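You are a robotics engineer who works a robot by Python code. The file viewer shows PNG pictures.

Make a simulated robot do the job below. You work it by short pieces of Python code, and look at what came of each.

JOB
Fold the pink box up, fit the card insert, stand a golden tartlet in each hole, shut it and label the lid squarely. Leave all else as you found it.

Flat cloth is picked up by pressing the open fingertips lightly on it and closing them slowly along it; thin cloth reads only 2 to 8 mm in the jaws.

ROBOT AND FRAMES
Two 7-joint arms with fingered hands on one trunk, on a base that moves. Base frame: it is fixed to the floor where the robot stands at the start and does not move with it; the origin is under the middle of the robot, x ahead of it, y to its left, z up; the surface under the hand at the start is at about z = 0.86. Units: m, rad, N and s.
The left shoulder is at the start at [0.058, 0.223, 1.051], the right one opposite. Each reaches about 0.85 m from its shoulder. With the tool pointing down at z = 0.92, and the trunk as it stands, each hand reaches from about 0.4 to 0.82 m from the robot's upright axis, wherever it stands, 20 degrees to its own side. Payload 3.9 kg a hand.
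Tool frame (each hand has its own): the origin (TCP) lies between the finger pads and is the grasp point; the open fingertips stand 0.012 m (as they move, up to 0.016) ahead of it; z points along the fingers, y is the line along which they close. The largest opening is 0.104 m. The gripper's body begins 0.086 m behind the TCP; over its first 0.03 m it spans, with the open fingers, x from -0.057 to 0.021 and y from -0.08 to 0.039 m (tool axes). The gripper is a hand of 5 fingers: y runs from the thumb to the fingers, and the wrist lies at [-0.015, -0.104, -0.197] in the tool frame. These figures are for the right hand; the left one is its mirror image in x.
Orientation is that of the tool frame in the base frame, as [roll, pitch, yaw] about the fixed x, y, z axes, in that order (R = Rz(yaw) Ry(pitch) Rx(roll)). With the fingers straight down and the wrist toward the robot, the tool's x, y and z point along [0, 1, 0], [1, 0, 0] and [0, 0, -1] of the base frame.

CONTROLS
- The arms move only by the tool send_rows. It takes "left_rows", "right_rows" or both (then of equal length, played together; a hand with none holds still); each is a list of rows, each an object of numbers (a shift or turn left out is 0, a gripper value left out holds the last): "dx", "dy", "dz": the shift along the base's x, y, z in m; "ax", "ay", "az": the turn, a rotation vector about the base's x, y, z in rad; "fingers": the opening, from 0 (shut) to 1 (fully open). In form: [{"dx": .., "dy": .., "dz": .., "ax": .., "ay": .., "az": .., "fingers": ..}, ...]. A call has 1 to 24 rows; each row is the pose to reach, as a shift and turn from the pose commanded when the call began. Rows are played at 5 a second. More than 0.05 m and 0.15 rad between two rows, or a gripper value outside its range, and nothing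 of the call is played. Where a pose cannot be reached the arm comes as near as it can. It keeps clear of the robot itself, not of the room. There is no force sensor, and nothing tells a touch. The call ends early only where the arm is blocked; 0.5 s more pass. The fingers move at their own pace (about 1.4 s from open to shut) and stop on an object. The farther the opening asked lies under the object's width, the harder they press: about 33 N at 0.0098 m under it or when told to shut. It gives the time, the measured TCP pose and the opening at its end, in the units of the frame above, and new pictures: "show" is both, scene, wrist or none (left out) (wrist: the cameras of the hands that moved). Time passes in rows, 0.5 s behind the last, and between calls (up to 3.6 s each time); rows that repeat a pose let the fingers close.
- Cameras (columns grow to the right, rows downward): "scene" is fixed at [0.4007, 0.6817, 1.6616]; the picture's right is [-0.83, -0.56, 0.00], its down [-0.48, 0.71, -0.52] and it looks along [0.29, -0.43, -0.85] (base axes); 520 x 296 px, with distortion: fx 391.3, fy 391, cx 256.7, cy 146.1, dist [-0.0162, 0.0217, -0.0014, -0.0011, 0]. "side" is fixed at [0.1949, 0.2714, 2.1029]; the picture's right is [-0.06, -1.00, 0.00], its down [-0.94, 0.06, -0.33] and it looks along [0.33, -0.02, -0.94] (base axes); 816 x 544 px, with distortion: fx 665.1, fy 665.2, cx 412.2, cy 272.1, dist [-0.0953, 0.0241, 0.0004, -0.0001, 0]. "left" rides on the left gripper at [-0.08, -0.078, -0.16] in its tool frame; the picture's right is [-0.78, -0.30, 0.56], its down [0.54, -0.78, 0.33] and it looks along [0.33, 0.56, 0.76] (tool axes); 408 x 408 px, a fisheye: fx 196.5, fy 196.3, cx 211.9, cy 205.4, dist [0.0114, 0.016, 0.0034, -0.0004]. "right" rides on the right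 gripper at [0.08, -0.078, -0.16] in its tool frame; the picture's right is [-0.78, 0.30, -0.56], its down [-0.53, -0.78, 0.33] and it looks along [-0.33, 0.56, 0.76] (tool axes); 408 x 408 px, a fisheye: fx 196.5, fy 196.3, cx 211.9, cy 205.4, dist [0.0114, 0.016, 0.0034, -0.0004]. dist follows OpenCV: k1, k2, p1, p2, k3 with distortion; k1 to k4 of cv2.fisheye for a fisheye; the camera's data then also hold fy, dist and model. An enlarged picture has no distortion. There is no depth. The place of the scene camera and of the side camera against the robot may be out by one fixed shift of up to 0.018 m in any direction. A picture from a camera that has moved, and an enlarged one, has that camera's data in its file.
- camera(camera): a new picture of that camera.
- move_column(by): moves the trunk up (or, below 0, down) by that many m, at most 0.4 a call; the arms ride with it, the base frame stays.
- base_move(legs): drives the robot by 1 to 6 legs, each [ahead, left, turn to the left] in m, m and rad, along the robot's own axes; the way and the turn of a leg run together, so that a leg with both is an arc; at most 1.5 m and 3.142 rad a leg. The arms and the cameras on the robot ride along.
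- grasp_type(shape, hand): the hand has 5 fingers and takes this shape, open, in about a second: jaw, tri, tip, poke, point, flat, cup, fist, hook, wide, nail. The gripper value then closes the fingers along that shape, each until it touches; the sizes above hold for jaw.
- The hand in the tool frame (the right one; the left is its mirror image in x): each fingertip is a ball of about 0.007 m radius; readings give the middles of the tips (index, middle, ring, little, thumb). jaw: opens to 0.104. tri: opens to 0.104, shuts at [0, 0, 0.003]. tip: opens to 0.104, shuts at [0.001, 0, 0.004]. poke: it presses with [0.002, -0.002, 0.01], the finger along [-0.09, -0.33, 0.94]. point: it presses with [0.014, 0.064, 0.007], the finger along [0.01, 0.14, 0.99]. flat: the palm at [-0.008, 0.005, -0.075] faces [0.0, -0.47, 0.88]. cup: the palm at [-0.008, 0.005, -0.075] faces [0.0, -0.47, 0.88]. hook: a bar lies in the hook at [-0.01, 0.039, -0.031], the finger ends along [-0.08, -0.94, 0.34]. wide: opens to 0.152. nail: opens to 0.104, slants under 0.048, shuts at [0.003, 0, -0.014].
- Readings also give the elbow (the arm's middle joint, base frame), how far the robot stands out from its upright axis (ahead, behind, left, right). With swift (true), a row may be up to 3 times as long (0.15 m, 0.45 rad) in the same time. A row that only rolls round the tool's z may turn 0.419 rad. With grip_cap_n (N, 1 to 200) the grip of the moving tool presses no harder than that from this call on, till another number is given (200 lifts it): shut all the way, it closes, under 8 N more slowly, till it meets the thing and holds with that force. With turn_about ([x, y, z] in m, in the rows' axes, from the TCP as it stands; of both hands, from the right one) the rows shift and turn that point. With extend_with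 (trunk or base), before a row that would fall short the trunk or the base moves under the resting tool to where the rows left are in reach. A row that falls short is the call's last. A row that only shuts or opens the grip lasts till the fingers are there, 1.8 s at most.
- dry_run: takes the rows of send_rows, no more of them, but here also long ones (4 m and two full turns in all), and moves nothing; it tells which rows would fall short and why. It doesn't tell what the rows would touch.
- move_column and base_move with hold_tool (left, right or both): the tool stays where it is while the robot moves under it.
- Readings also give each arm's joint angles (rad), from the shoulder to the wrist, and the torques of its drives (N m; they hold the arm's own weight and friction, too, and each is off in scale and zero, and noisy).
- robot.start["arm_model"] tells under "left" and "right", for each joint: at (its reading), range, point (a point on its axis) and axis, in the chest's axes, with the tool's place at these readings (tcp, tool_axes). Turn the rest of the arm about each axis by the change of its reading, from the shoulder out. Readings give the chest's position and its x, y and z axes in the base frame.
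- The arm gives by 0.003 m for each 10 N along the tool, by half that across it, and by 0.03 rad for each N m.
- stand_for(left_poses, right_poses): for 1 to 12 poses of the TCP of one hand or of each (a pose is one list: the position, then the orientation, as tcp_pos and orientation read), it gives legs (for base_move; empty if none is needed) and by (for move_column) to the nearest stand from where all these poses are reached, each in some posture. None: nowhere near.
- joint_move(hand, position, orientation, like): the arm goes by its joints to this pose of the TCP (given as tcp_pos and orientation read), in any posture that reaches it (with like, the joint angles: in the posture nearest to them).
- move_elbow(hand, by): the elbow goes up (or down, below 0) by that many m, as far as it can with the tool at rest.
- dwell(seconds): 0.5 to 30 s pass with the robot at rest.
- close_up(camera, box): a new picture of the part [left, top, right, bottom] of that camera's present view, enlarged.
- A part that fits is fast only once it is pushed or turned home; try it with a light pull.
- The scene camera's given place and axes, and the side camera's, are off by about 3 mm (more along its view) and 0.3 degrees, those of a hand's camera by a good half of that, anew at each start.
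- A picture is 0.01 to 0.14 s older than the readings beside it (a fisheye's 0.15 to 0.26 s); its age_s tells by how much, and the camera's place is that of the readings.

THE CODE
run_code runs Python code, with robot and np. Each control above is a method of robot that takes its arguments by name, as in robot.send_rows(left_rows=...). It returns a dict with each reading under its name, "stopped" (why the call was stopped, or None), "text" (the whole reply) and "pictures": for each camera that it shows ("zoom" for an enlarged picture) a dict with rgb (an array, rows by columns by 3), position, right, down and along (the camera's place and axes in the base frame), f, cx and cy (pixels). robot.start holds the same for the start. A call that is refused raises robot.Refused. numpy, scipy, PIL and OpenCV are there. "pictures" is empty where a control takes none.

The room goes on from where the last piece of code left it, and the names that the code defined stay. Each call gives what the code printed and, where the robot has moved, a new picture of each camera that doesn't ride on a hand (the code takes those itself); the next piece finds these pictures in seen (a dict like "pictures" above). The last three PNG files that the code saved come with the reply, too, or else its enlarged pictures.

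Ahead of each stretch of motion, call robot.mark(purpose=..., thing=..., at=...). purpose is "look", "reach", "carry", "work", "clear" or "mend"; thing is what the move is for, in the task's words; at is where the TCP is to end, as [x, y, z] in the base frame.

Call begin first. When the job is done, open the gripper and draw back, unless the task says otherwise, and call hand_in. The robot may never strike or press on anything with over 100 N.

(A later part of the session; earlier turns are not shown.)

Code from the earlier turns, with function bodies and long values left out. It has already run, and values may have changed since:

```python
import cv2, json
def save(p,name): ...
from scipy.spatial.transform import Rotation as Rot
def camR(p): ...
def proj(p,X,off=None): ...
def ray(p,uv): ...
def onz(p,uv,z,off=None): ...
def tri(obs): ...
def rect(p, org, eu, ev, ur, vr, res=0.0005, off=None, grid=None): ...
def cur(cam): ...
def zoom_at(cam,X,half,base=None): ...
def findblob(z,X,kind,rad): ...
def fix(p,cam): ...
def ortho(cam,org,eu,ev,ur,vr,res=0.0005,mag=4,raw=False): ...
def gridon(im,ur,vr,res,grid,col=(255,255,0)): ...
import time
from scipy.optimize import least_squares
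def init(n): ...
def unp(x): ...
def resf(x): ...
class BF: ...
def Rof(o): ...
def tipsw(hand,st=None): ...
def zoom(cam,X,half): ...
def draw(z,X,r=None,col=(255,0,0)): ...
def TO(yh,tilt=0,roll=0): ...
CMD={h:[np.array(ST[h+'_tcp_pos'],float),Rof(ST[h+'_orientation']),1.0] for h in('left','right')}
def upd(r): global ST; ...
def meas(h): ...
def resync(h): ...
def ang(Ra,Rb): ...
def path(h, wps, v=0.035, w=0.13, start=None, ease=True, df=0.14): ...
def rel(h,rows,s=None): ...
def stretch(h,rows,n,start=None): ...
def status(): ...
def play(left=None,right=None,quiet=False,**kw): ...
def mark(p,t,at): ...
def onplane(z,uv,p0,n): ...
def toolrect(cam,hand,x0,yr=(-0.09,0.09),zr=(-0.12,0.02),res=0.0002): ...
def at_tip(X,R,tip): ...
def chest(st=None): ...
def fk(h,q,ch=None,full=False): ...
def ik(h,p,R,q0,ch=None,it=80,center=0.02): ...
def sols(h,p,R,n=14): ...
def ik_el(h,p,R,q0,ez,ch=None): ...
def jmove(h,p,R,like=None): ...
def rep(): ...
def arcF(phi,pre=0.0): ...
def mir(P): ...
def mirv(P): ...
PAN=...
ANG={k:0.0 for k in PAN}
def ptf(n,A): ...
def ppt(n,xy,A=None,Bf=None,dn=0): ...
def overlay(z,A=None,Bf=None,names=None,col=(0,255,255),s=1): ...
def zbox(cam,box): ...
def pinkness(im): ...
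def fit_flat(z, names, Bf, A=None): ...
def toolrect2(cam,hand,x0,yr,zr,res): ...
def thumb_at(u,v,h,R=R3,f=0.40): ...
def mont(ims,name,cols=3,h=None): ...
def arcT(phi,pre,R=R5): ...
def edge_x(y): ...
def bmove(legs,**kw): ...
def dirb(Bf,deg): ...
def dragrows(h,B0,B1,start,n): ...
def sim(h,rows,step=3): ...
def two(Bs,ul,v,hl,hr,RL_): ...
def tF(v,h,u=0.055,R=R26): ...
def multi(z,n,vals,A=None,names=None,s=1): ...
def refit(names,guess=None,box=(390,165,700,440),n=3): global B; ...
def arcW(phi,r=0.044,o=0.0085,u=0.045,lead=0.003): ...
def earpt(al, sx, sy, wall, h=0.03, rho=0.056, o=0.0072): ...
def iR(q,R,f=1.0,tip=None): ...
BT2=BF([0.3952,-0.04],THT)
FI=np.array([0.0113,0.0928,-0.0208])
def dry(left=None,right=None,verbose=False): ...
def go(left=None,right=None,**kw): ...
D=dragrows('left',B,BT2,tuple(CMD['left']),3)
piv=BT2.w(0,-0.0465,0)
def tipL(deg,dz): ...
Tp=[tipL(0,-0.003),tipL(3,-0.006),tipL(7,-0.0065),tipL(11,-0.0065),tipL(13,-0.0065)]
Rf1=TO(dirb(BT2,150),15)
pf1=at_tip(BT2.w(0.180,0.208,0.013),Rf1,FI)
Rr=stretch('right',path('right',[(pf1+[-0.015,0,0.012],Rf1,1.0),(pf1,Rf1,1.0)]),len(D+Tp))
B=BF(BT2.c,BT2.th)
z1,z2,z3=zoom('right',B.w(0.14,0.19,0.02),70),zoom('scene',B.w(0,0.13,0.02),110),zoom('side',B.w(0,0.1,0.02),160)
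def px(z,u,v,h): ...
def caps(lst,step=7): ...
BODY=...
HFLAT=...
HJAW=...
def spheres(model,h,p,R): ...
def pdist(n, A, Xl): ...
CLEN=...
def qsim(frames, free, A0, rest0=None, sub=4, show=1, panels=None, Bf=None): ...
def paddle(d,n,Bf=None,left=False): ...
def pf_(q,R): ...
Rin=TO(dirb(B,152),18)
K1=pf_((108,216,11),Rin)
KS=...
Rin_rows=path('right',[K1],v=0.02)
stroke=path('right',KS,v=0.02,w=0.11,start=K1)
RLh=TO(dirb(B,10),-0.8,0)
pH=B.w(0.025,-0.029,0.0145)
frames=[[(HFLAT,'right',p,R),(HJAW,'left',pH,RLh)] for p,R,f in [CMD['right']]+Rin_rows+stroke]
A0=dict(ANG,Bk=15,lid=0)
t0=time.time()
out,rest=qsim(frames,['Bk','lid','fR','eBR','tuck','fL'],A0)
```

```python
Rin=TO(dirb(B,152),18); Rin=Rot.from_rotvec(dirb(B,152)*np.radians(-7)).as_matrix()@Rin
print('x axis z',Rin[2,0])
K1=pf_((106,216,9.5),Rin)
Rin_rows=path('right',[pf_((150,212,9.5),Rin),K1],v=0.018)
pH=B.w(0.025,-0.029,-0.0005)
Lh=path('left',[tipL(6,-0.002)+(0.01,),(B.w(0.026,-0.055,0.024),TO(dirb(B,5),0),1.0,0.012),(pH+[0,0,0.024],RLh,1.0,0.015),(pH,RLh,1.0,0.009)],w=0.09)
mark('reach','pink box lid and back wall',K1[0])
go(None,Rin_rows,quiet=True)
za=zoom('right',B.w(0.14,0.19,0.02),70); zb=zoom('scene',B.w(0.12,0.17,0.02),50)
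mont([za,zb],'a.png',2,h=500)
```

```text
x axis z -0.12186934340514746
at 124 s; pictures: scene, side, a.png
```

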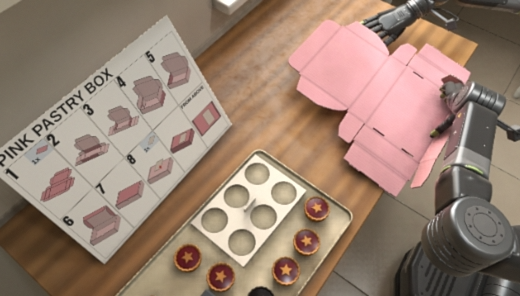

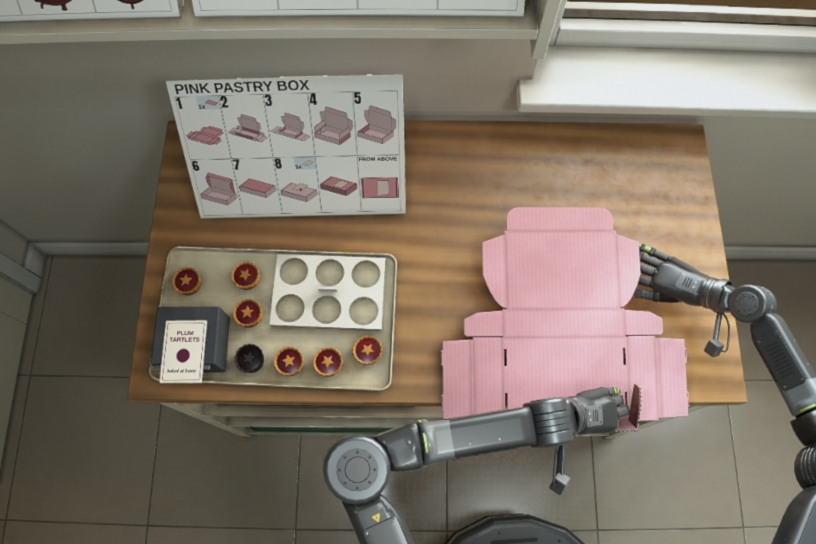

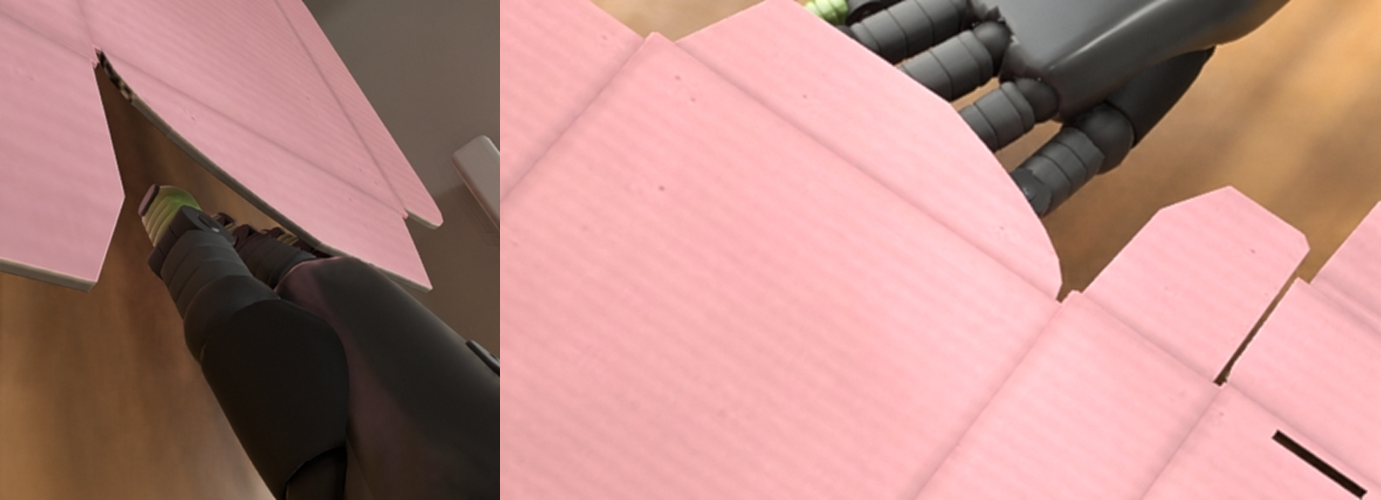

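```python
stroke=path('right',KS,v=0.02,w=0.11); print(len(stroke))
mark('reach','pink box base (hold it down)',pH)
go(Lh,quiet=False)
mark('work','pink box back wall',stroke[-1][0])
go(None,stroke[:14]); 
ANG.update(Bk=52,lid=27,fR=15)
z=refit(['iR','iL'],box=(410,260,720,470),n=3); rep()
mont([overlay(zbox('side',[420,220,740,470]),s=1.3),overlay(zbox('scene',[270,10,500,200]),s=2)],'a.png',1)
```

```text
19
left tcp [ 0.365  -0.0645  0.8723] err mm [ 0.3 -1.3 12.8] rot [-2.  -0.7  0. ] w 0.0982 elbow [0.2458, 0.3236, 1.0859] q [1.848, 0.374, -1.667, 1.618, 1.843, -0.86, -0.293]
right tcp [ 0.573  -0.2346  0.8229] err mm [-3.   3.3  0.1] rot [-0.1  0.  -0.1] w 0.0 elbow [0.1903, -0.4311, 1.0107] q [1.576, 0.744, -1.503, 1.016, 2.274, -0.794, -1.176]
t 126.2 chest [-0.1013, -0.0002, 1.0573]
left tcp [ 0.3655 -0.0622  0.8734] err mm [ 0.8  1.  13.9] rot [-2.3 -0.7 -0.2] w 0.0987 elbow [0.2454, 0.3264, 1.0836] q [1.845, 0.377, -1.663, 1.62, 1.847, -0.86, -0.302]
right tcp [ 0.5908 -0.1566  0.9391] err mm [-1.  4.  4.] rot [ 0.1 -0.5 -0.5] w 0.096 elbow [0.235, -0.3637, 1.0536] q [1.714, 0.499, -1.307, 0.771, 2.189, -1.326, -2.45]
t 129.5 chest [-0.1018, -0.0001, 1.0581]
fit n 62 med 0.13 bias 0.19 c [ 0.3916 -0.0379  0.86  ] th -1.63
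left tips(box mm) [[83.3, -22.3, 11.9], [81.8, -6.9, 9.9], [79.7, 11.0, 13.8], [74.0, 25.1, 33.8], [-33.3, -33.2, 10.2]] 
  tool [[-4.9, 58.1, 3.0], [10.5, 58.7, 5.1], [28.6, 59.2, 1.4], [43.5, 56.0, -18.6], [0.3, -58.9, 1.6]] tq [6.37, -0.64, -1.48, -1.2, -0.96, -1.04, -0.12]
right tips(box mm) [[60.0, 118.5, 66.0], [37.7, 123.6, 78.4], [34.7, 135.5, 97.9], [42.9, 149.2, 127.9], [112.6, 119.2, 66.0]] 
  tool [[12.1, 96.2, -25.1], [-11.2, 106.6, -20.1], [-32.0, 97.0, -23.1], [-55.2, 75.9, -36.2], [40.4, 57.4, -46.7]] tq [18.22, -0.83, 5.47, 2.22, 1.15, -0.22, 0.27]
at 130 s; pictures: scene, side, a.png
```

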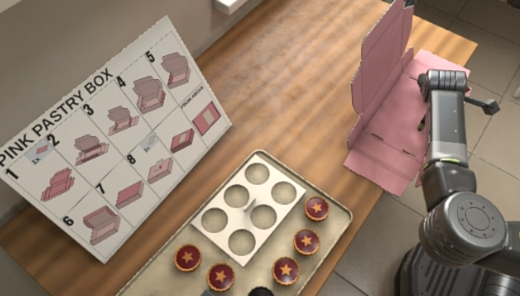

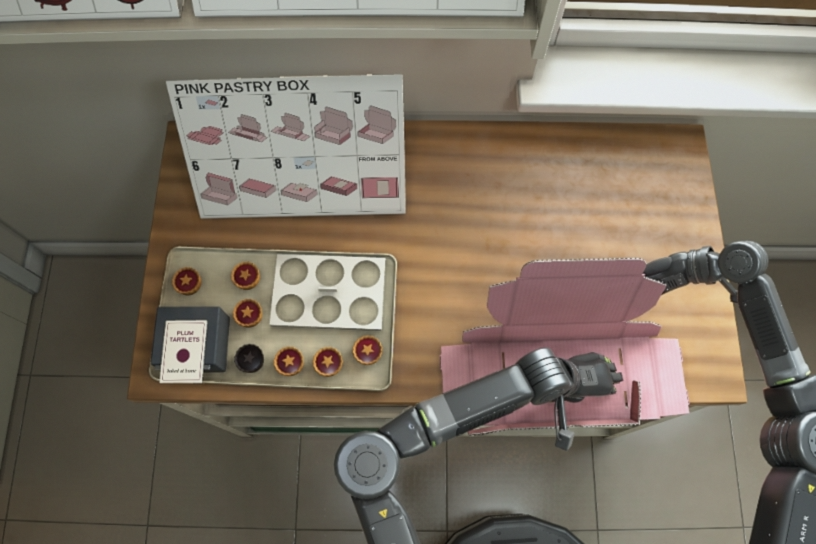

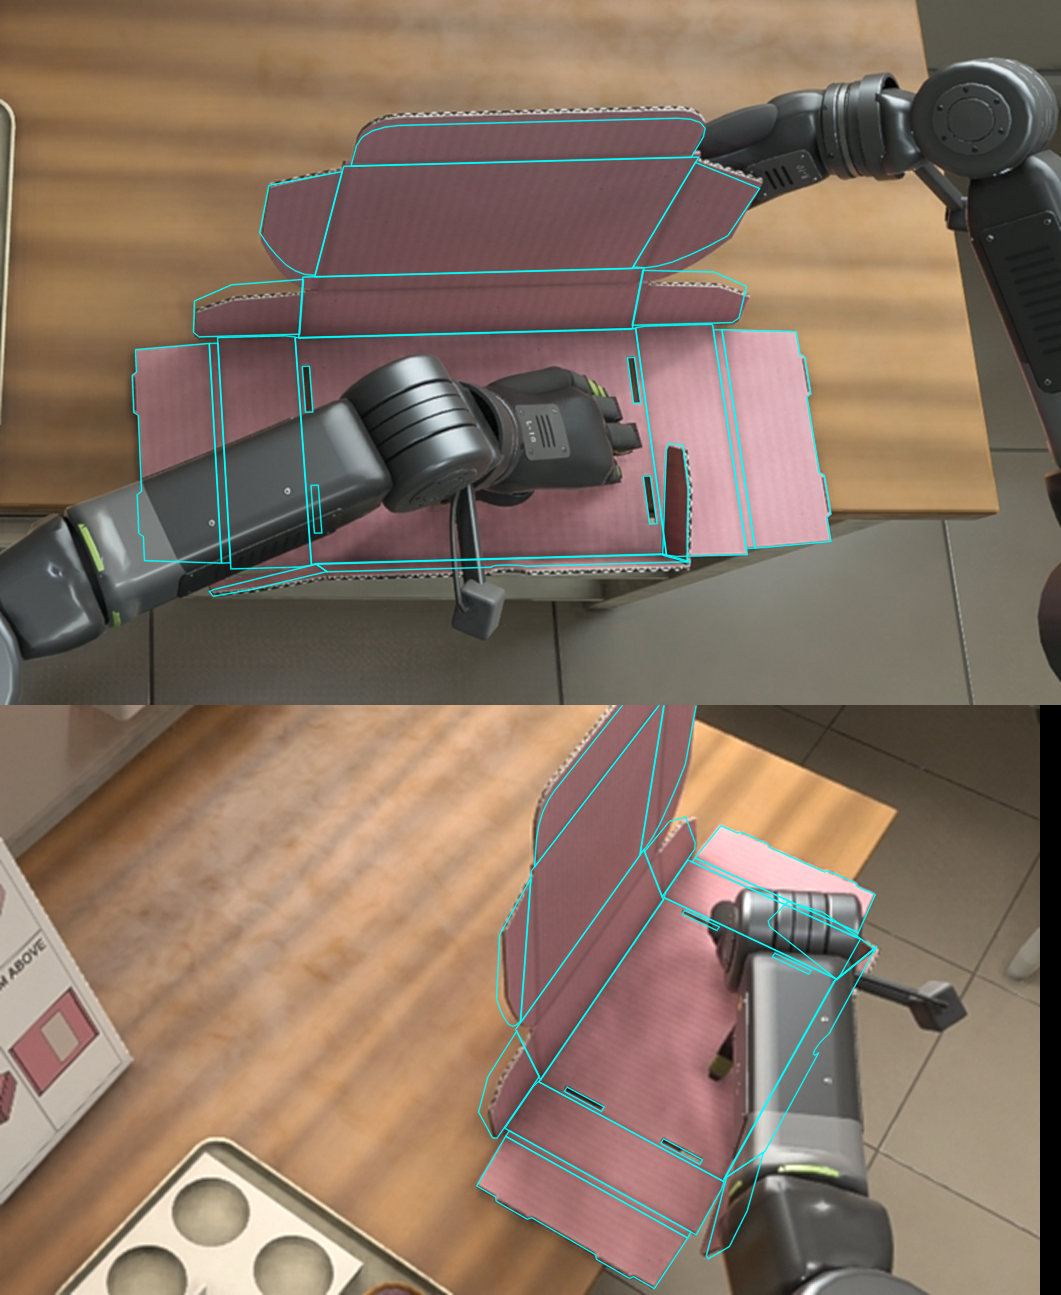

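```python
Rw=paddle((-0.62,-0.17,-0.77),(0.05,-0.98,0.2))
KS2=[pf_((56,100,52),paddle((-0.72,-0.17,-0.67),(0.03,-0.97,0.24))),pf_((54,84,43),Rw),pf_((54,63,39),Rw),pf_((54,48,31),Rw),pf_((54,43,26),Rw)]
st2=path('right',KS2,v=0.011,w=0.08)
Lp=[(CMD['left'][0]+[0,0,-0.003],CMD['left'][1],1.0)]
ANG.update(Bk=60,lid=17,fR=12)
pl,Rl=meas('left')
out,rest=qsim([[(HFLAT,'right',p,R),(HJAW,'left',pl,Rl)] for p,R,f in [CMD['right']]+st2],['Bk','lid','fR','eBR','tuck','fL'],ANG,dict(ANG,Bk=33,lid=9,fR=8))
```

```text
0 {'Bk': 57, 'lid': 22, 'fR': 13, 'eBR': 0, 'tuck': 0, 'fL': 0} r:middle-lid(2) r:middle-fR(2) r:palm-fR | low 55 r:index
1 {'Bk': 56, 'lid': 27, 'fR': 12, 'eBR': 0, 'tuck': 0, 'fL': 0} r:index-lid(2) r:middle-lid(1) r:thumb-lid(3) r:index-fR(2) r:middle-fR(2) r:palm-fR r:thumb-fR(1) | low 54 r:index
2 {'Bk': 61, 'lid': 22, 'fR': 8, 'eBR': 0, 'tuck': 0, 'fL': 0} r:index-lid(3) r:middle-lid r:palm-lid(2) r:thumb-lid(3) r:palm-fR r:thumb-fR(3) | low 52 r:index
3 {'Bk': 69, 'lid': 20, 'fR': 8, 'eBR': 0, 'tuck': 0, 'fL': 0} r:middle-lid | low 49 r:index
4 {'Bk': 78, 'lid': 17, 'fR': 8, 'eBR': 0, 'tuck': 0, 'fL': 0} r:middle-lid | low 46 r:index
5 {'Bk': 88, 'lid': 12, 'fR': 8, 'eBR': 0, 'tuck': 0, 'fL': 0} r:middle-Bk r:middle-lid | low 42 r:index
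6 {'Bk': 98, 'lid': 8, 'fR': 8, 'eBR': 0, 'tuck': 0, 'fL': 0} r:middle-Bk r:middle-lid(1) l:wrist-tuck | low 37 r:index
7 {'Bk': 110, 'lid': -7, 'fR': 8, 'eBR': 0, 'tuck': -1, 'fL': 0} r:middle-Bk r:middle-lid(2) l:wrist-tuck | low 35 r:index
8 {'Bk': 123, 'lid': -23, 'fR': 8, 'eBR': 0, 'tuck': -2, 'fL': 0} r:index-Bk(2) r:middle-Bk r:middle-lid(1) l:wrist-tuck | low 33 r:index
9 {'Bk': 134, 'lid': -38, 'fR': 8, 'eBR': 0, 'tuck': -2, 'fL': 0} r:index-Bk r:middle-Bk l:palm-lid r:middle-lid l:wrist-tuck | low 29 r:index
10 {'Bk': 145, 'lid': -53, 'fR': 8, 'eBR': 0, 'tuck': 0, 'fL': 0} l:little-Bk(3) r:index-Bk r:middle-Bk l:little-lid(1) l:palm-lid r:middle-lid | low 23 r:index
11 {'Bk': 152, 'lid': -63, 'fR': 8, 'eBR': 0, 'tuck': 0, 'fL': 0} r:index-Bk r:middle-Bk l:little-lid l:palm-lid r:middle-lid | low 20 r:index
at 130 s; pictures: none, as the robot has not moved
```

```python
mark('work','pink box back wall',st2[9][0])
go(Lp,st2[:10]); 
ANG.update(Bk=135,lid=-40,fR=8)
z=refit(['iR','iL'],box=(410,260,720,470),n=3); rep()
mont([multi(zbox('side',[420,250,740,470]),'Bk',[115,125,135],names=['Bk','eBL','eBR'],s=1.3),multi(zbox('scene',[300,30,500,200]),'Bk',[115,125,135],names=['Bk','eBL','eBR'],s=2)],'a.png',1)
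mont([multi(zoom('right',B.w(0.12,0.05,0.03),80),'Bk',[115,125,135],names=['Bk','eBR'],s=1.8),cv2.resize(cur('left')['rgb'],None,fx=1.8,fy=1.8)],'b.png',2)
```

```text
left tcp [ 0.365  -0.0617  0.8732] err mm [ 0.3  1.5 16.7] rot [-2.2 -0.9 -0.3] w 0.0945 elbow [0.2496, 0.3253, 1.0832] q [1.855, 0.379, -1.663, 1.63, 1.84, -0.86, -0.29]
right tcp [ 0.5256 -0.1179  0.9351] err mm [4.3 1.2 8.7] rot [ 0.8 -1.  -1. ] w 0.096 elbow [0.2191, -0.3956, 1.0624] q [1.777, 0.613, -1.407, 1.234, 2.03, -1.285, -2.402]
t 132.2 chest [-0.0995, 0.0014, 1.0552]
fit n 59 med 0.1 bias 0.22 c [ 0.3913 -0.038   0.86  ] th -1.54
left tips(box mm) [[82.7, -22.7, 11.7], [81.5, -6.1, 12.2], [79.2, 10.6, 13.7], [73.6, 24.6, 33.8], [-34.2, -33.5, 10.7]] 
  tool [[-4.9, 58.1, 3.0], [11.7, 59.2, 2.7], [28.6, 59.2, 1.4], [43.5, 56.0, -18.6], [0.0, -59.1, 0.9]] tq [6.2, 0.13, -3.21, -2.3, -1.58, -0.87, -0.13]
right tips(box mm) [[48.8, 59.1, 37.2], [26.3, 53.9, 44.1], [16.1, 51.4, 64.0], [13.6, 60.7, 96.6], [100.8, 59.1, 52.0]] 
  tool [[9.4, 88.6, -15.3], [-11.9, 99.8, -13.4], [-32.0, 97.0, -23.1], [-55.2, 75.9, -36.2], [40.4, 57.4, -46.7]] tq [9.87, -4.24, 2.65, 6.15, 2.52, -3.49, 0.26]
at 135 s; pictures: scene, side, a.png, b.png
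```

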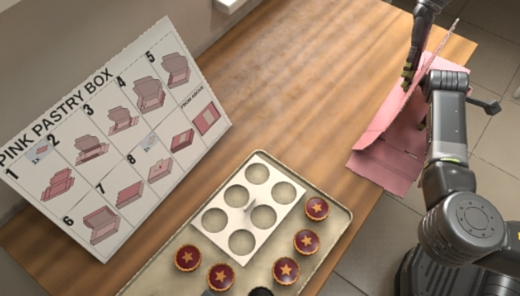

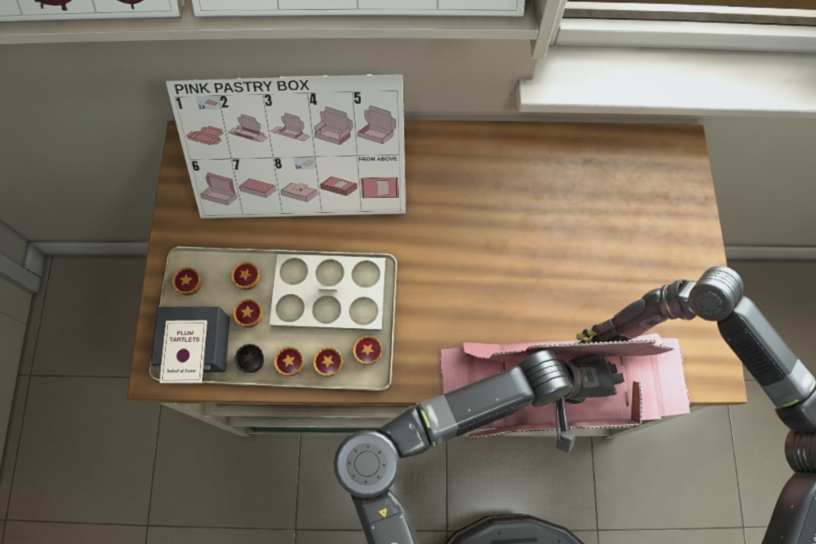

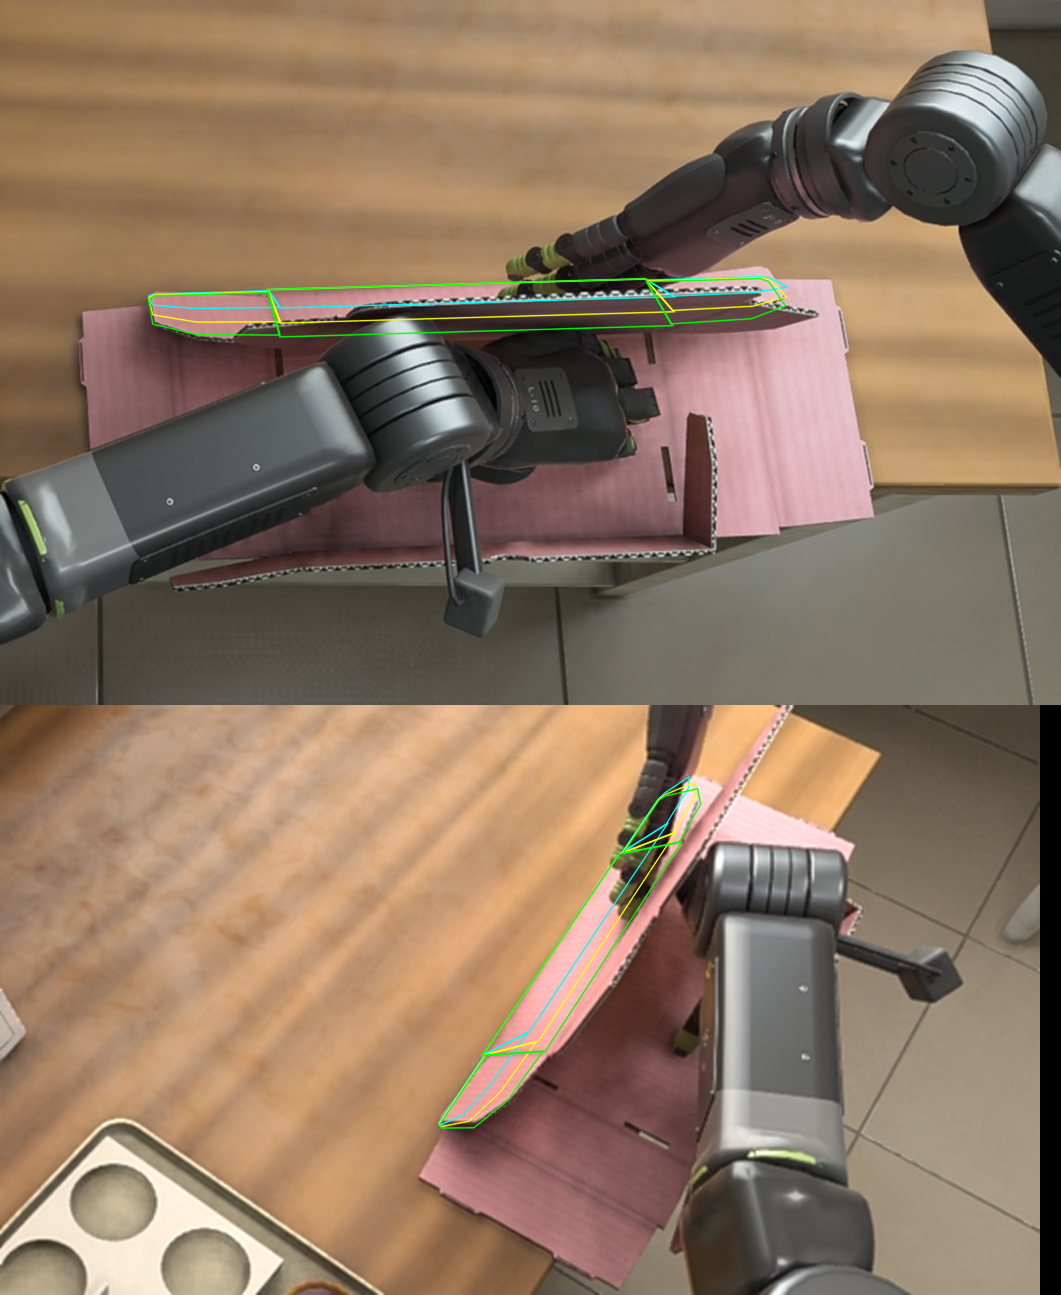

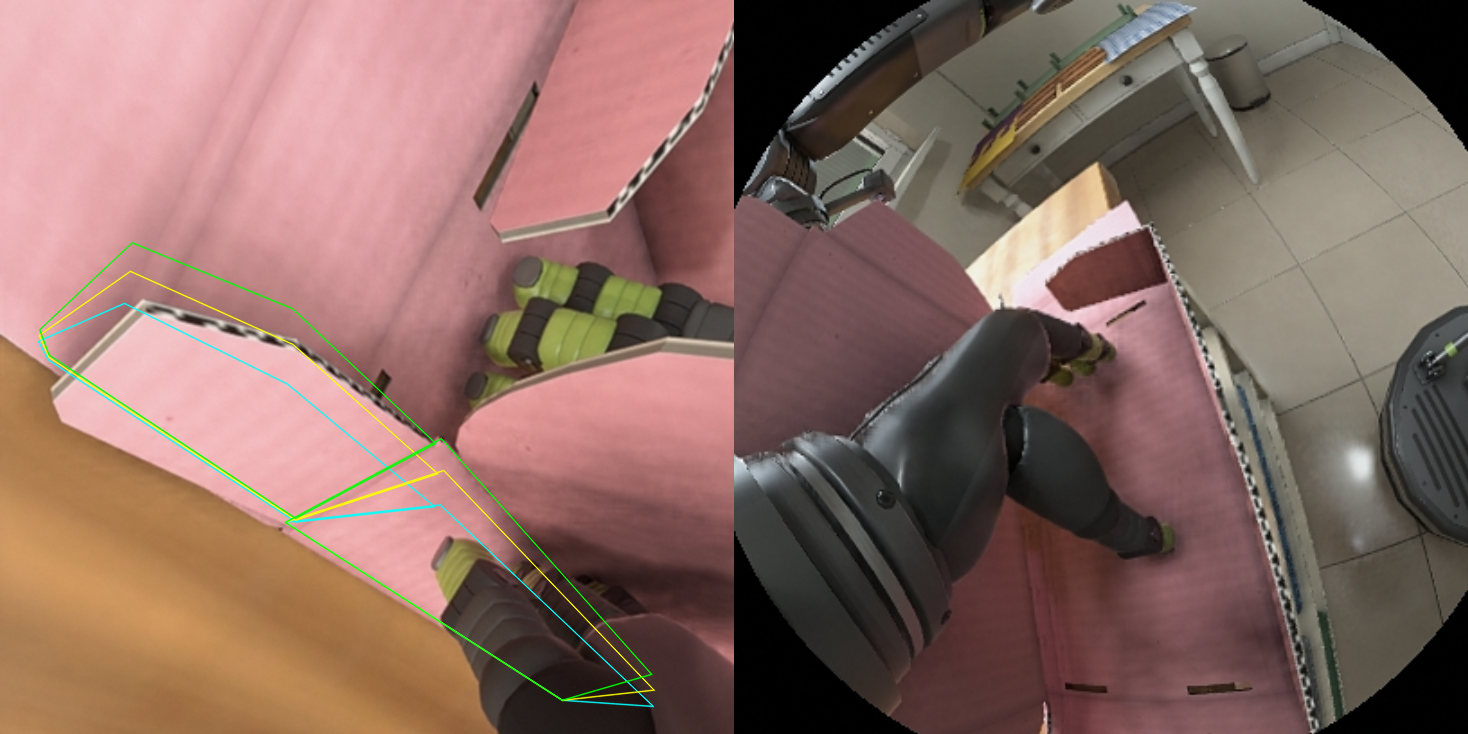

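```python
last=pf_((54,41,23),Rw)
mark('work','pink box back wall',last[0])
go(None,[pf_((54,43,26),Rw),last]); rep()
a=multi(zoom('right',B.w(0.12,0.05,0.03),60),'Bk',[135,145],names=['Bk'],s=1.4)
back=path('right',[pf_((54,58,36),Rw)+(0.012,),pf_((60,88,48),Rw)+(0.018,),pf_((75,125,62),paddle((-0.72,-0.25,-0.64),(0.1,-0.9,0.3)))+(0.02,)])
mont([a],'b.png',1)
print(dry(None,back,True))
```

```text
left tcp [ 0.3637 -0.0643  0.8729] err mm [-1.  -1.1 16.4] rot [-2.2 -1.3 -0.2] w 0.0945 elbow [0.2496, 0.3253, 1.0832] q [1.857, 0.379, -1.665, 1.635, 1.834, -0.857, -0.283]
right tcp [ 0.5219 -0.1182  0.9309] err mm [ 6.4  0.7 11.3] rot [ 1.5 -0.4 -1.8] w 0.096 elbow [0.2146, -0.4018, 1.0579] q [1.766, 0.627, -1.401, 1.255, 2.03, -1.272, -2.386]
t 136.6 chest [-0.0996, 0.0013, 1.0552]
left tips(box mm) [[85.3, -23.8, 11.4], [84.1, -8.0, 11.0], [81.8, 9.5, 13.6], [78.2, 22.6, 34.8], [-31.1, -33.2, 10.0]] 
  tool [[-4.9, 58.1, 3.0], [10.9, 59.0, 3.7], [28.6, 59.2, 1.4], [42.4, 58.0, -19.6], [1.5, -58.5, 1.4]] tq [6.09, 0.55, -3.5, -3.67, -1.74, -1.26, -0.21]
right tips(box mm) [[47.0, 48.9, 34.5], [25.3, 43.9, 41.9], [15.3, 48.4, 61.4], [13.3, 58.1, 94.0], [99.9, 54.9, 48.2]] 
  tool [[9.3, 93.6, -19.5], [-11.5, 104.4, -18.1], [-32.0, 97.0, -23.1], [-55.2, 75.9, -36.2], [40.4, 57.4, -46.7]] tq [5.31, -5.77, -0.85, 8.18, 2.37, -5.15, 0.05]
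right hand would fall short: row 7 (row 7: the arm is stretched; short by 0.006 m and 0.017 rad; the last pose is in reach with the trunk moved by -0.05 m; with extend_with the robot looks for a place from which the rows are in reach)
right fingertips at the last pose, as now bent (base frame): [[0.514, -0.112, 0.924], [0.509, -0.091, 0.934], [0.515, -0.083, 0.955], [0.528, -0.085, 0.985], [0.521, -0.166, 0.93]]
False
at 137 s; pictures: scene, side, b.png
```

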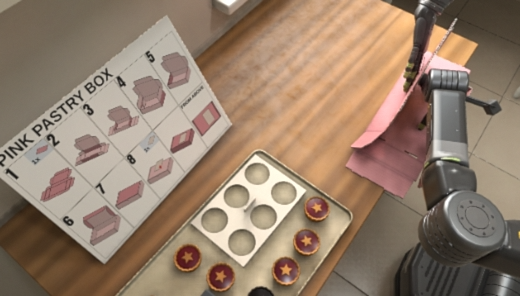

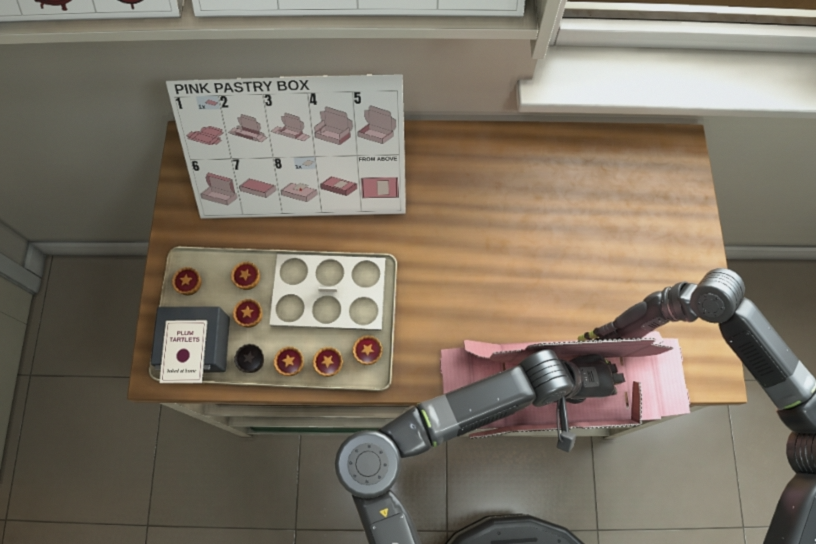

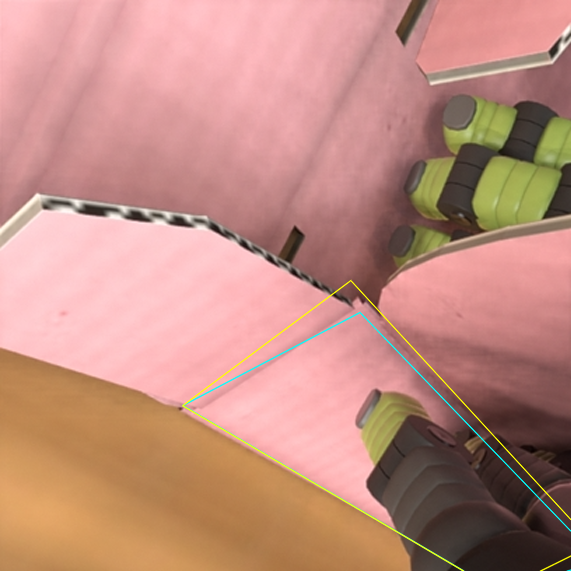

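```python
Rw2=paddle((-0.66,-0.05,-0.75),(0.08,-0.98,0.0))
back=path('right',[pf_((54,58,36),Rw)+(0.012,),pf_((66,90,44),Rw)+(0.02,),pf_((150,106,40),Rw2)+(0.03,),pf_((215,112,36),Rw2)+(0.03,)])
ANG.update(Bk=139,lid=-48)
out,rest=qsim([[(HFLAT,'right',p,R)] for p,R,f in [pf_((47,50,35),Rw)]+back[1:]],['Bk','lid','fR','eBR'],dict(ANG,eBR=-15),dict(ANG,Bk=78,lid=-27,eBR=-8),show=1)
print(dry(None,back,True))
```

```text
0 {'Bk': 141, 'lid': -43, 'fR': 8, 'eBR': -10} r:index-Bk(1) r:middle-Bk(1) r:middle-lid | low 29 r:index
1 {'Bk': 137, 'lid': -28, 'fR': 8, 'eBR': -8} r:index-Bk r:middle-Bk r:middle-lid(1) | low 27 r:index
2 {'Bk': 119, 'lid': -27, 'fR': 8, 'eBR': -8} r:index-Bk(3) r:middle-Bk r:middle-lid(3) | low 33 r:index
3 {'Bk': 100, 'lid': -21, 'fR': 8, 'eBR': -8} r:palm-lid r:palm-fR(1) | low 37 r:index
4 {'Bk': 93, 'lid': -12, 'fR': 9, 'eBR': -8} r:palm-lid r:palm-fR | low 37 r:index
5 {'Bk': 90, 'lid': -8, 'fR': 9, 'eBR': -8} r:palm-fR | low 37 r:index
6 {'Bk': 86, 'lid': -11, 'fR': 11, 'eBR': -8} r:little-lid r:little-fR | low 34 r:index
7 {'Bk': 83, 'lid': -13, 'fR': 11, 'eBR': -8} r:little-fR r:middle-eBR(3) | low 33 r:index
8 {'Bk': 78, 'lid': -15, 'fR': 8, 'eBR': -8} r:middle-eBR(0) | low 31 r:index
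9 {'Bk': 78, 'lid': -15, 'fR': 8, 'eBR': -8}  | low 30 r:index
every row is in reach
right fingertips at the last pose, as now bent (base frame): [[0.494, -0.252, 0.897], [0.488, -0.23, 0.905], [0.488, -0.22, 0.925], [0.493, -0.219, 0.958], [0.502, -0.304, 0.912]]
True
at 139 s; pictures: scene, side
```

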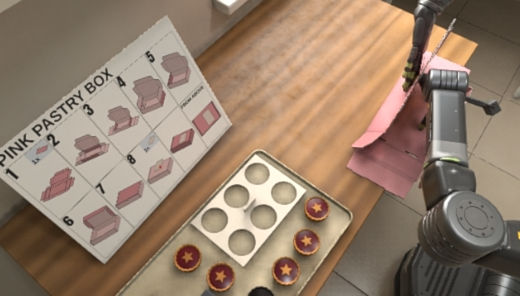

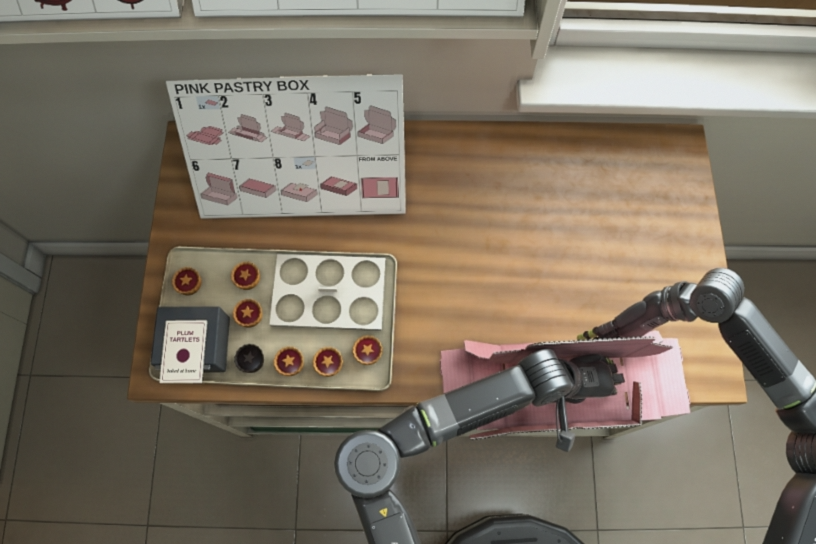

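```python
back=path('right',[pf_((56,60,37),Rw)+(0.012,),pf_((75,96,42),Rw)+(0.02,),pf_((150,116,38),paddle((-0.70,-0.10,-0.70),(0.08,-0.96,0.1)))+(0.03,),pf_((203,114,33),Rw2)+(0.03,)])
mark('clear','pink box back wall',back[-1][0])
go(None,back); 
ANG.update(Bk=78,lid=-18,fR=8,eBR=-8,eBL=-8)
z=refit(['iR','iL'],box=(410,260,720,470),n=3); rep()
mont([overlay(zbox('side',[420,220,740,470]),s=1.3),overlay(zbox('scene',[270,10,500,200]),s=2)],'a.png',1)
```

```text
left tcp [ 0.3621 -0.0653  0.8722] err mm [-2.6 -2.1 15.7] rot [-2.3 -0.7 -0.6] w 0.0938 elbow [0.247, 0.3237, 1.0827] q [1.852, 0.375, -1.66, 1.625, 1.848, -0.864, -0.297]
right tcp [ 0.576  -0.2692  0.9455] err mm [-1.2  0.1  2.1] rot [ 0.2 -0.2 -0.1] w 0.0001 elbow [0.1994, -0.4202, 1.0573] q [1.752, 0.705, -1.335, 0.859, 2.101, -1.433, -2.953]
t 142.9 chest [-0.1018, -0.0009, 1.0536]
fit n 60 med 0.09 bias 0.24 c [ 0.3865 -0.0391  0.86  ] th -0.12
left tips(box mm) [[84.6, -23.1, 10.7], [83.9, -7.2, 10.2], [82.2, 10.3, 12.6], [79.1, 25.9, 33.5], [-29.8, -30.2, 9.6]] 
  tool [[-4.9, 58.1, 3.0], [10.9, 59.0, 3.7], [28.6, 59.2, 1.4], [44.6, 58.3, -19.4], [0.0, -56.4, 1.1]] tq [5.57, 1.22, -3.34, -2.69, -1.9, -1.51, -0.28]
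right tips(box mm) [[204.8, 106.7, 35.4], [180.5, 104.0, 41.6], [171.1, 106.4, 62.3], [169.9, 109.8, 96.1], [254.9, 118.7, 48.2]] 
  tool [[11.0, 96.4, -25.8], [-11.3, 106.1, -19.3], [-32.0, 97.0, -23.1], [-55.2, 75.9, -36.2], [40.4, 57.4, -46.7]] tq [17.8, -0.54, 5.62, 1.04, 0.62, 0.32, 0.19]
at 145 s; pictures: scene, side, a.png
```

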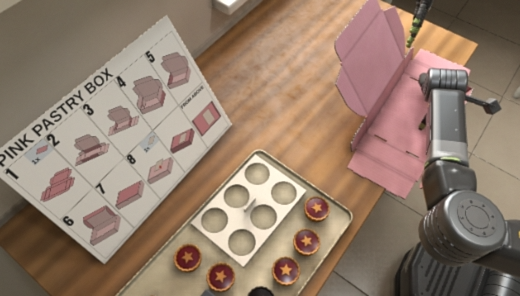

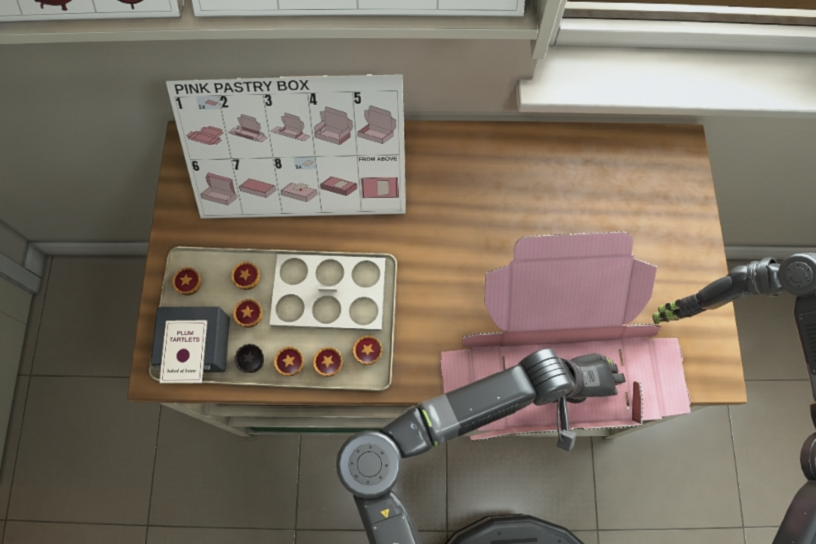

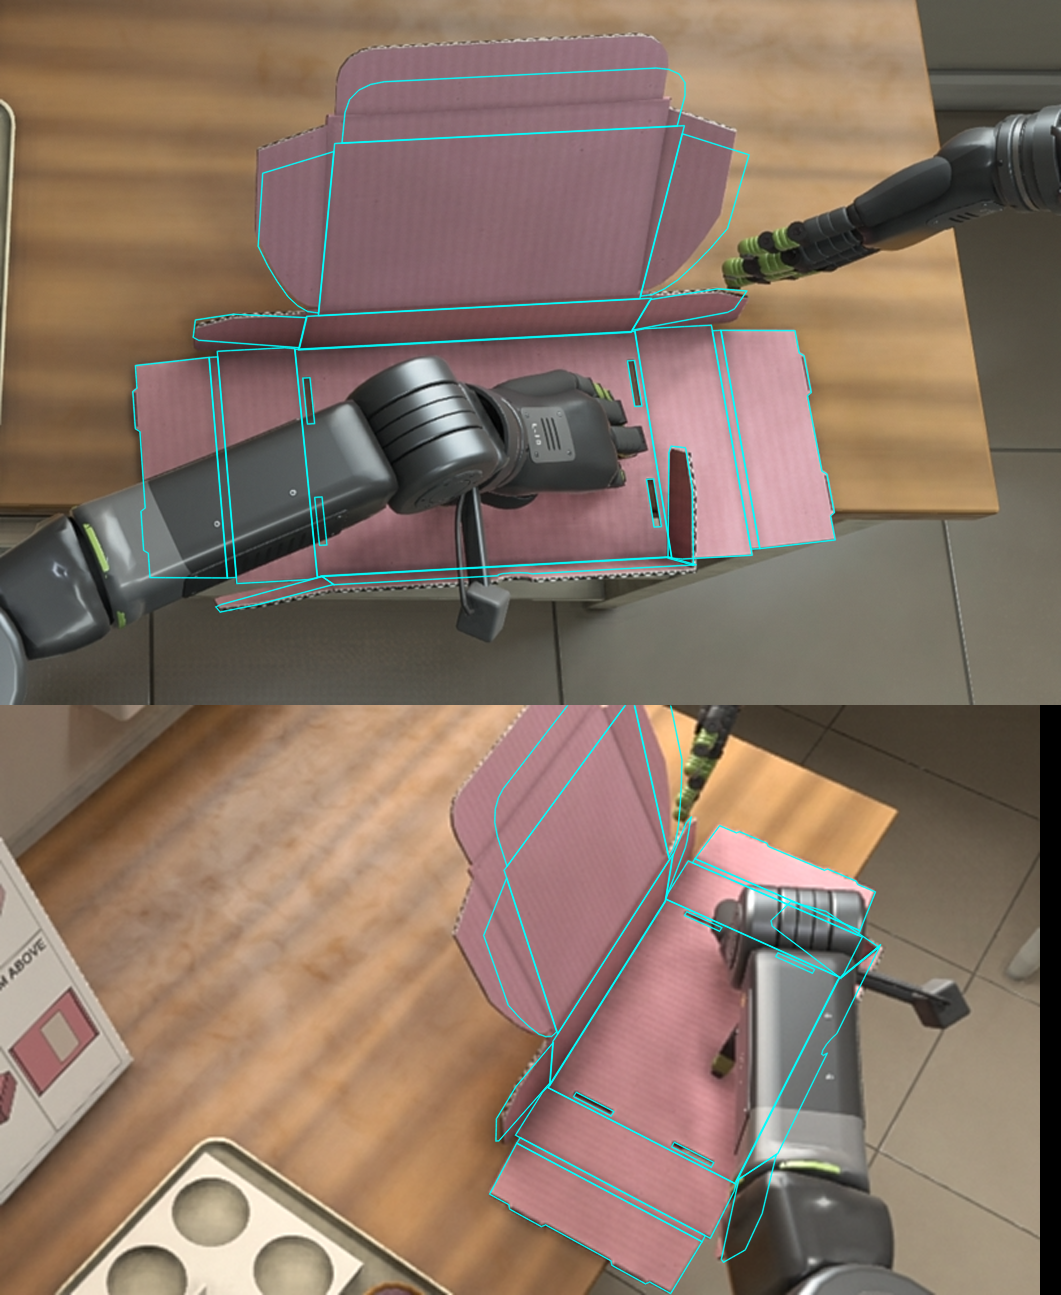

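```python
ANG.update(lid=-30,Bk=77)
mont([multi(zoom('side',B.w(0.05,-0.08,0.04),50),'F',[70,75,80],names=['F']),multi(zoom('side',B.w(0.09,0.09,0.04),50),'Bk',[70,75,80],names=['Bk'])],'a.png',2)
FM=np.array([-0.0108,0.106,-0.019])
def pm_(q,R): return (at_tip(B.w(np.array(q)),R,FM),R,1.0)
Rw3=paddle((-0.62,0.05,-0.78),(-0.15,-0.98,0.05)); Rw4=paddle((-0.60,0.12,-0.79),(-0.3,-0.95,0.1))
als=(-4,14,34,54,74,94,114,132,146,156,162)
earR=[pm_(earpt(a,1,1,77,h=0.033,rho=0.060 if a<60 else 0.056)+np.array([np.interp(a,[60,90,120,150],[0,0.006,0.006,0]),0,0]),Rw3 if a<20 else Rw4) for a in als]
RLg=TO(dirb(B,3),-0.3); pG=B.w(-0.043,-0.010,0.001)
out,rest=qsim([[(HFLAT,'right',p,R),(HJAW,'left',pG+[0,0,0.013],RLg)] for p,R,f in [CMD['right']]+earR],['Bk','lid','fR','eBR','eFR'],ANG)
print([round(ang(a[1],b[1]),2) for a,b in zip([CMD['right']]+earR,earR)]); print(dry(None,earR,True)); sim('right',earR)
```

```text
0 {'Bk': 77, 'lid': -30, 'fR': 8, 'eBR': -8, 'eFR': 84} r:middle-eBR(3) | low 27 r:index
1 {'Bk': 78, 'lid': -30, 'fR': 8, 'eBR': -2, 'eFR': 84} r:middle-eBR | low 21 r:index
2 {'Bk': 78, 'lid': -30, 'fR': 8, 'eBR': 14, 'eFR': 84} r:middle-eBR r:ring-eBR(0) | low 21 r:index
3 {'Bk': 81, 'lid': -30, 'fR': 8, 'eBR': 34, 'eFR': 84} r:middle-eBR(1) r:ring-eBR | low 21 r:index
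4 {'Bk': 80, 'lid': -30, 'fR': 8, 'eBR': 58, 'eFR': 84} r:ring-eBR | low 21 r:index
5 {'Bk': 78, 'lid': -30, 'fR': 8, 'eBR': 80, 'eFR': 84} r:ring-eBR | low 21 r:index
6 {'Bk': 76, 'lid': -30, 'fR': 8, 'eBR': 98, 'eFR': 84} r:ring-eBR | low 21 r:index
7 {'Bk': 73, 'lid': -30, 'fR': 8, 'eBR': 118, 'eFR': 84} r:ring-eBR | low 21 r:index
8 {'Bk': 71, 'lid': -30, 'fR': 8, 'eBR': 136, 'eFR': 84} r:ring-eBR | low 21 r:index
9 {'Bk': 69, 'lid': -30, 'fR': 8, 'eBR': 149, 'eFR': 84} r:ring-eBR | low 21 r:index
10 {'Bk': 70, 'lid': -30, 'fR': 8, 'eBR': 158, 'eFR': 84} r:middle-eBR(3) r:ring-eBR | low 21 r:index
11 {'Bk': 72, 'lid': -30, 'fR': 8, 'eBR': 162, 'eFR': 84} r:middle-eBR(0) r:ring-eBR | low 21 r:index
[np.float64(0.22), np.float64(0.0), np.float64(0.17), np.float64(0.0), np.float64(0.0), np.float64(0.0), np.float64(0.0), np.float64(0.0), np.float64(0.0), np.float64(0.0), np.float64(0.0)]
every row is in reach
right fingertips at the last pose, as now bent (base frame): [[0.439, -0.125, 0.89], [0.445, -0.101, 0.894], [0.452, -0.092, 0.915], [0.46, -0.091, 0.947], [0.434, -0.176, 0.907]]
True
0 [ 1.74  0.8  -1.34  1.09  1.98 -1.32 -2.62] 0.0 [ 0.18 -0.45  1.05]
3 [ 1.68  0.99 -1.27  1.53  1.83 -1.24 -2.21] 0.0 [ 0.13 -0.49  1.04]
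6 [ 1.64  0.93 -1.22  1.63  1.74 -1.22 -2.04] 0.0 [ 0.15 -0.48  1.03]
9 [ 1.63  0.79 -1.19  1.54  1.67 -1.24 -2.01] 0.0 [ 0.18 -0.45  1.03]
10 [ 1.62  0.77 -1.18  1.51  1.66 -1.24 -2.01] 0.0 [ 0.18 -0.44  1.03]
at 149 s; pictures: scene, side, a.png
```

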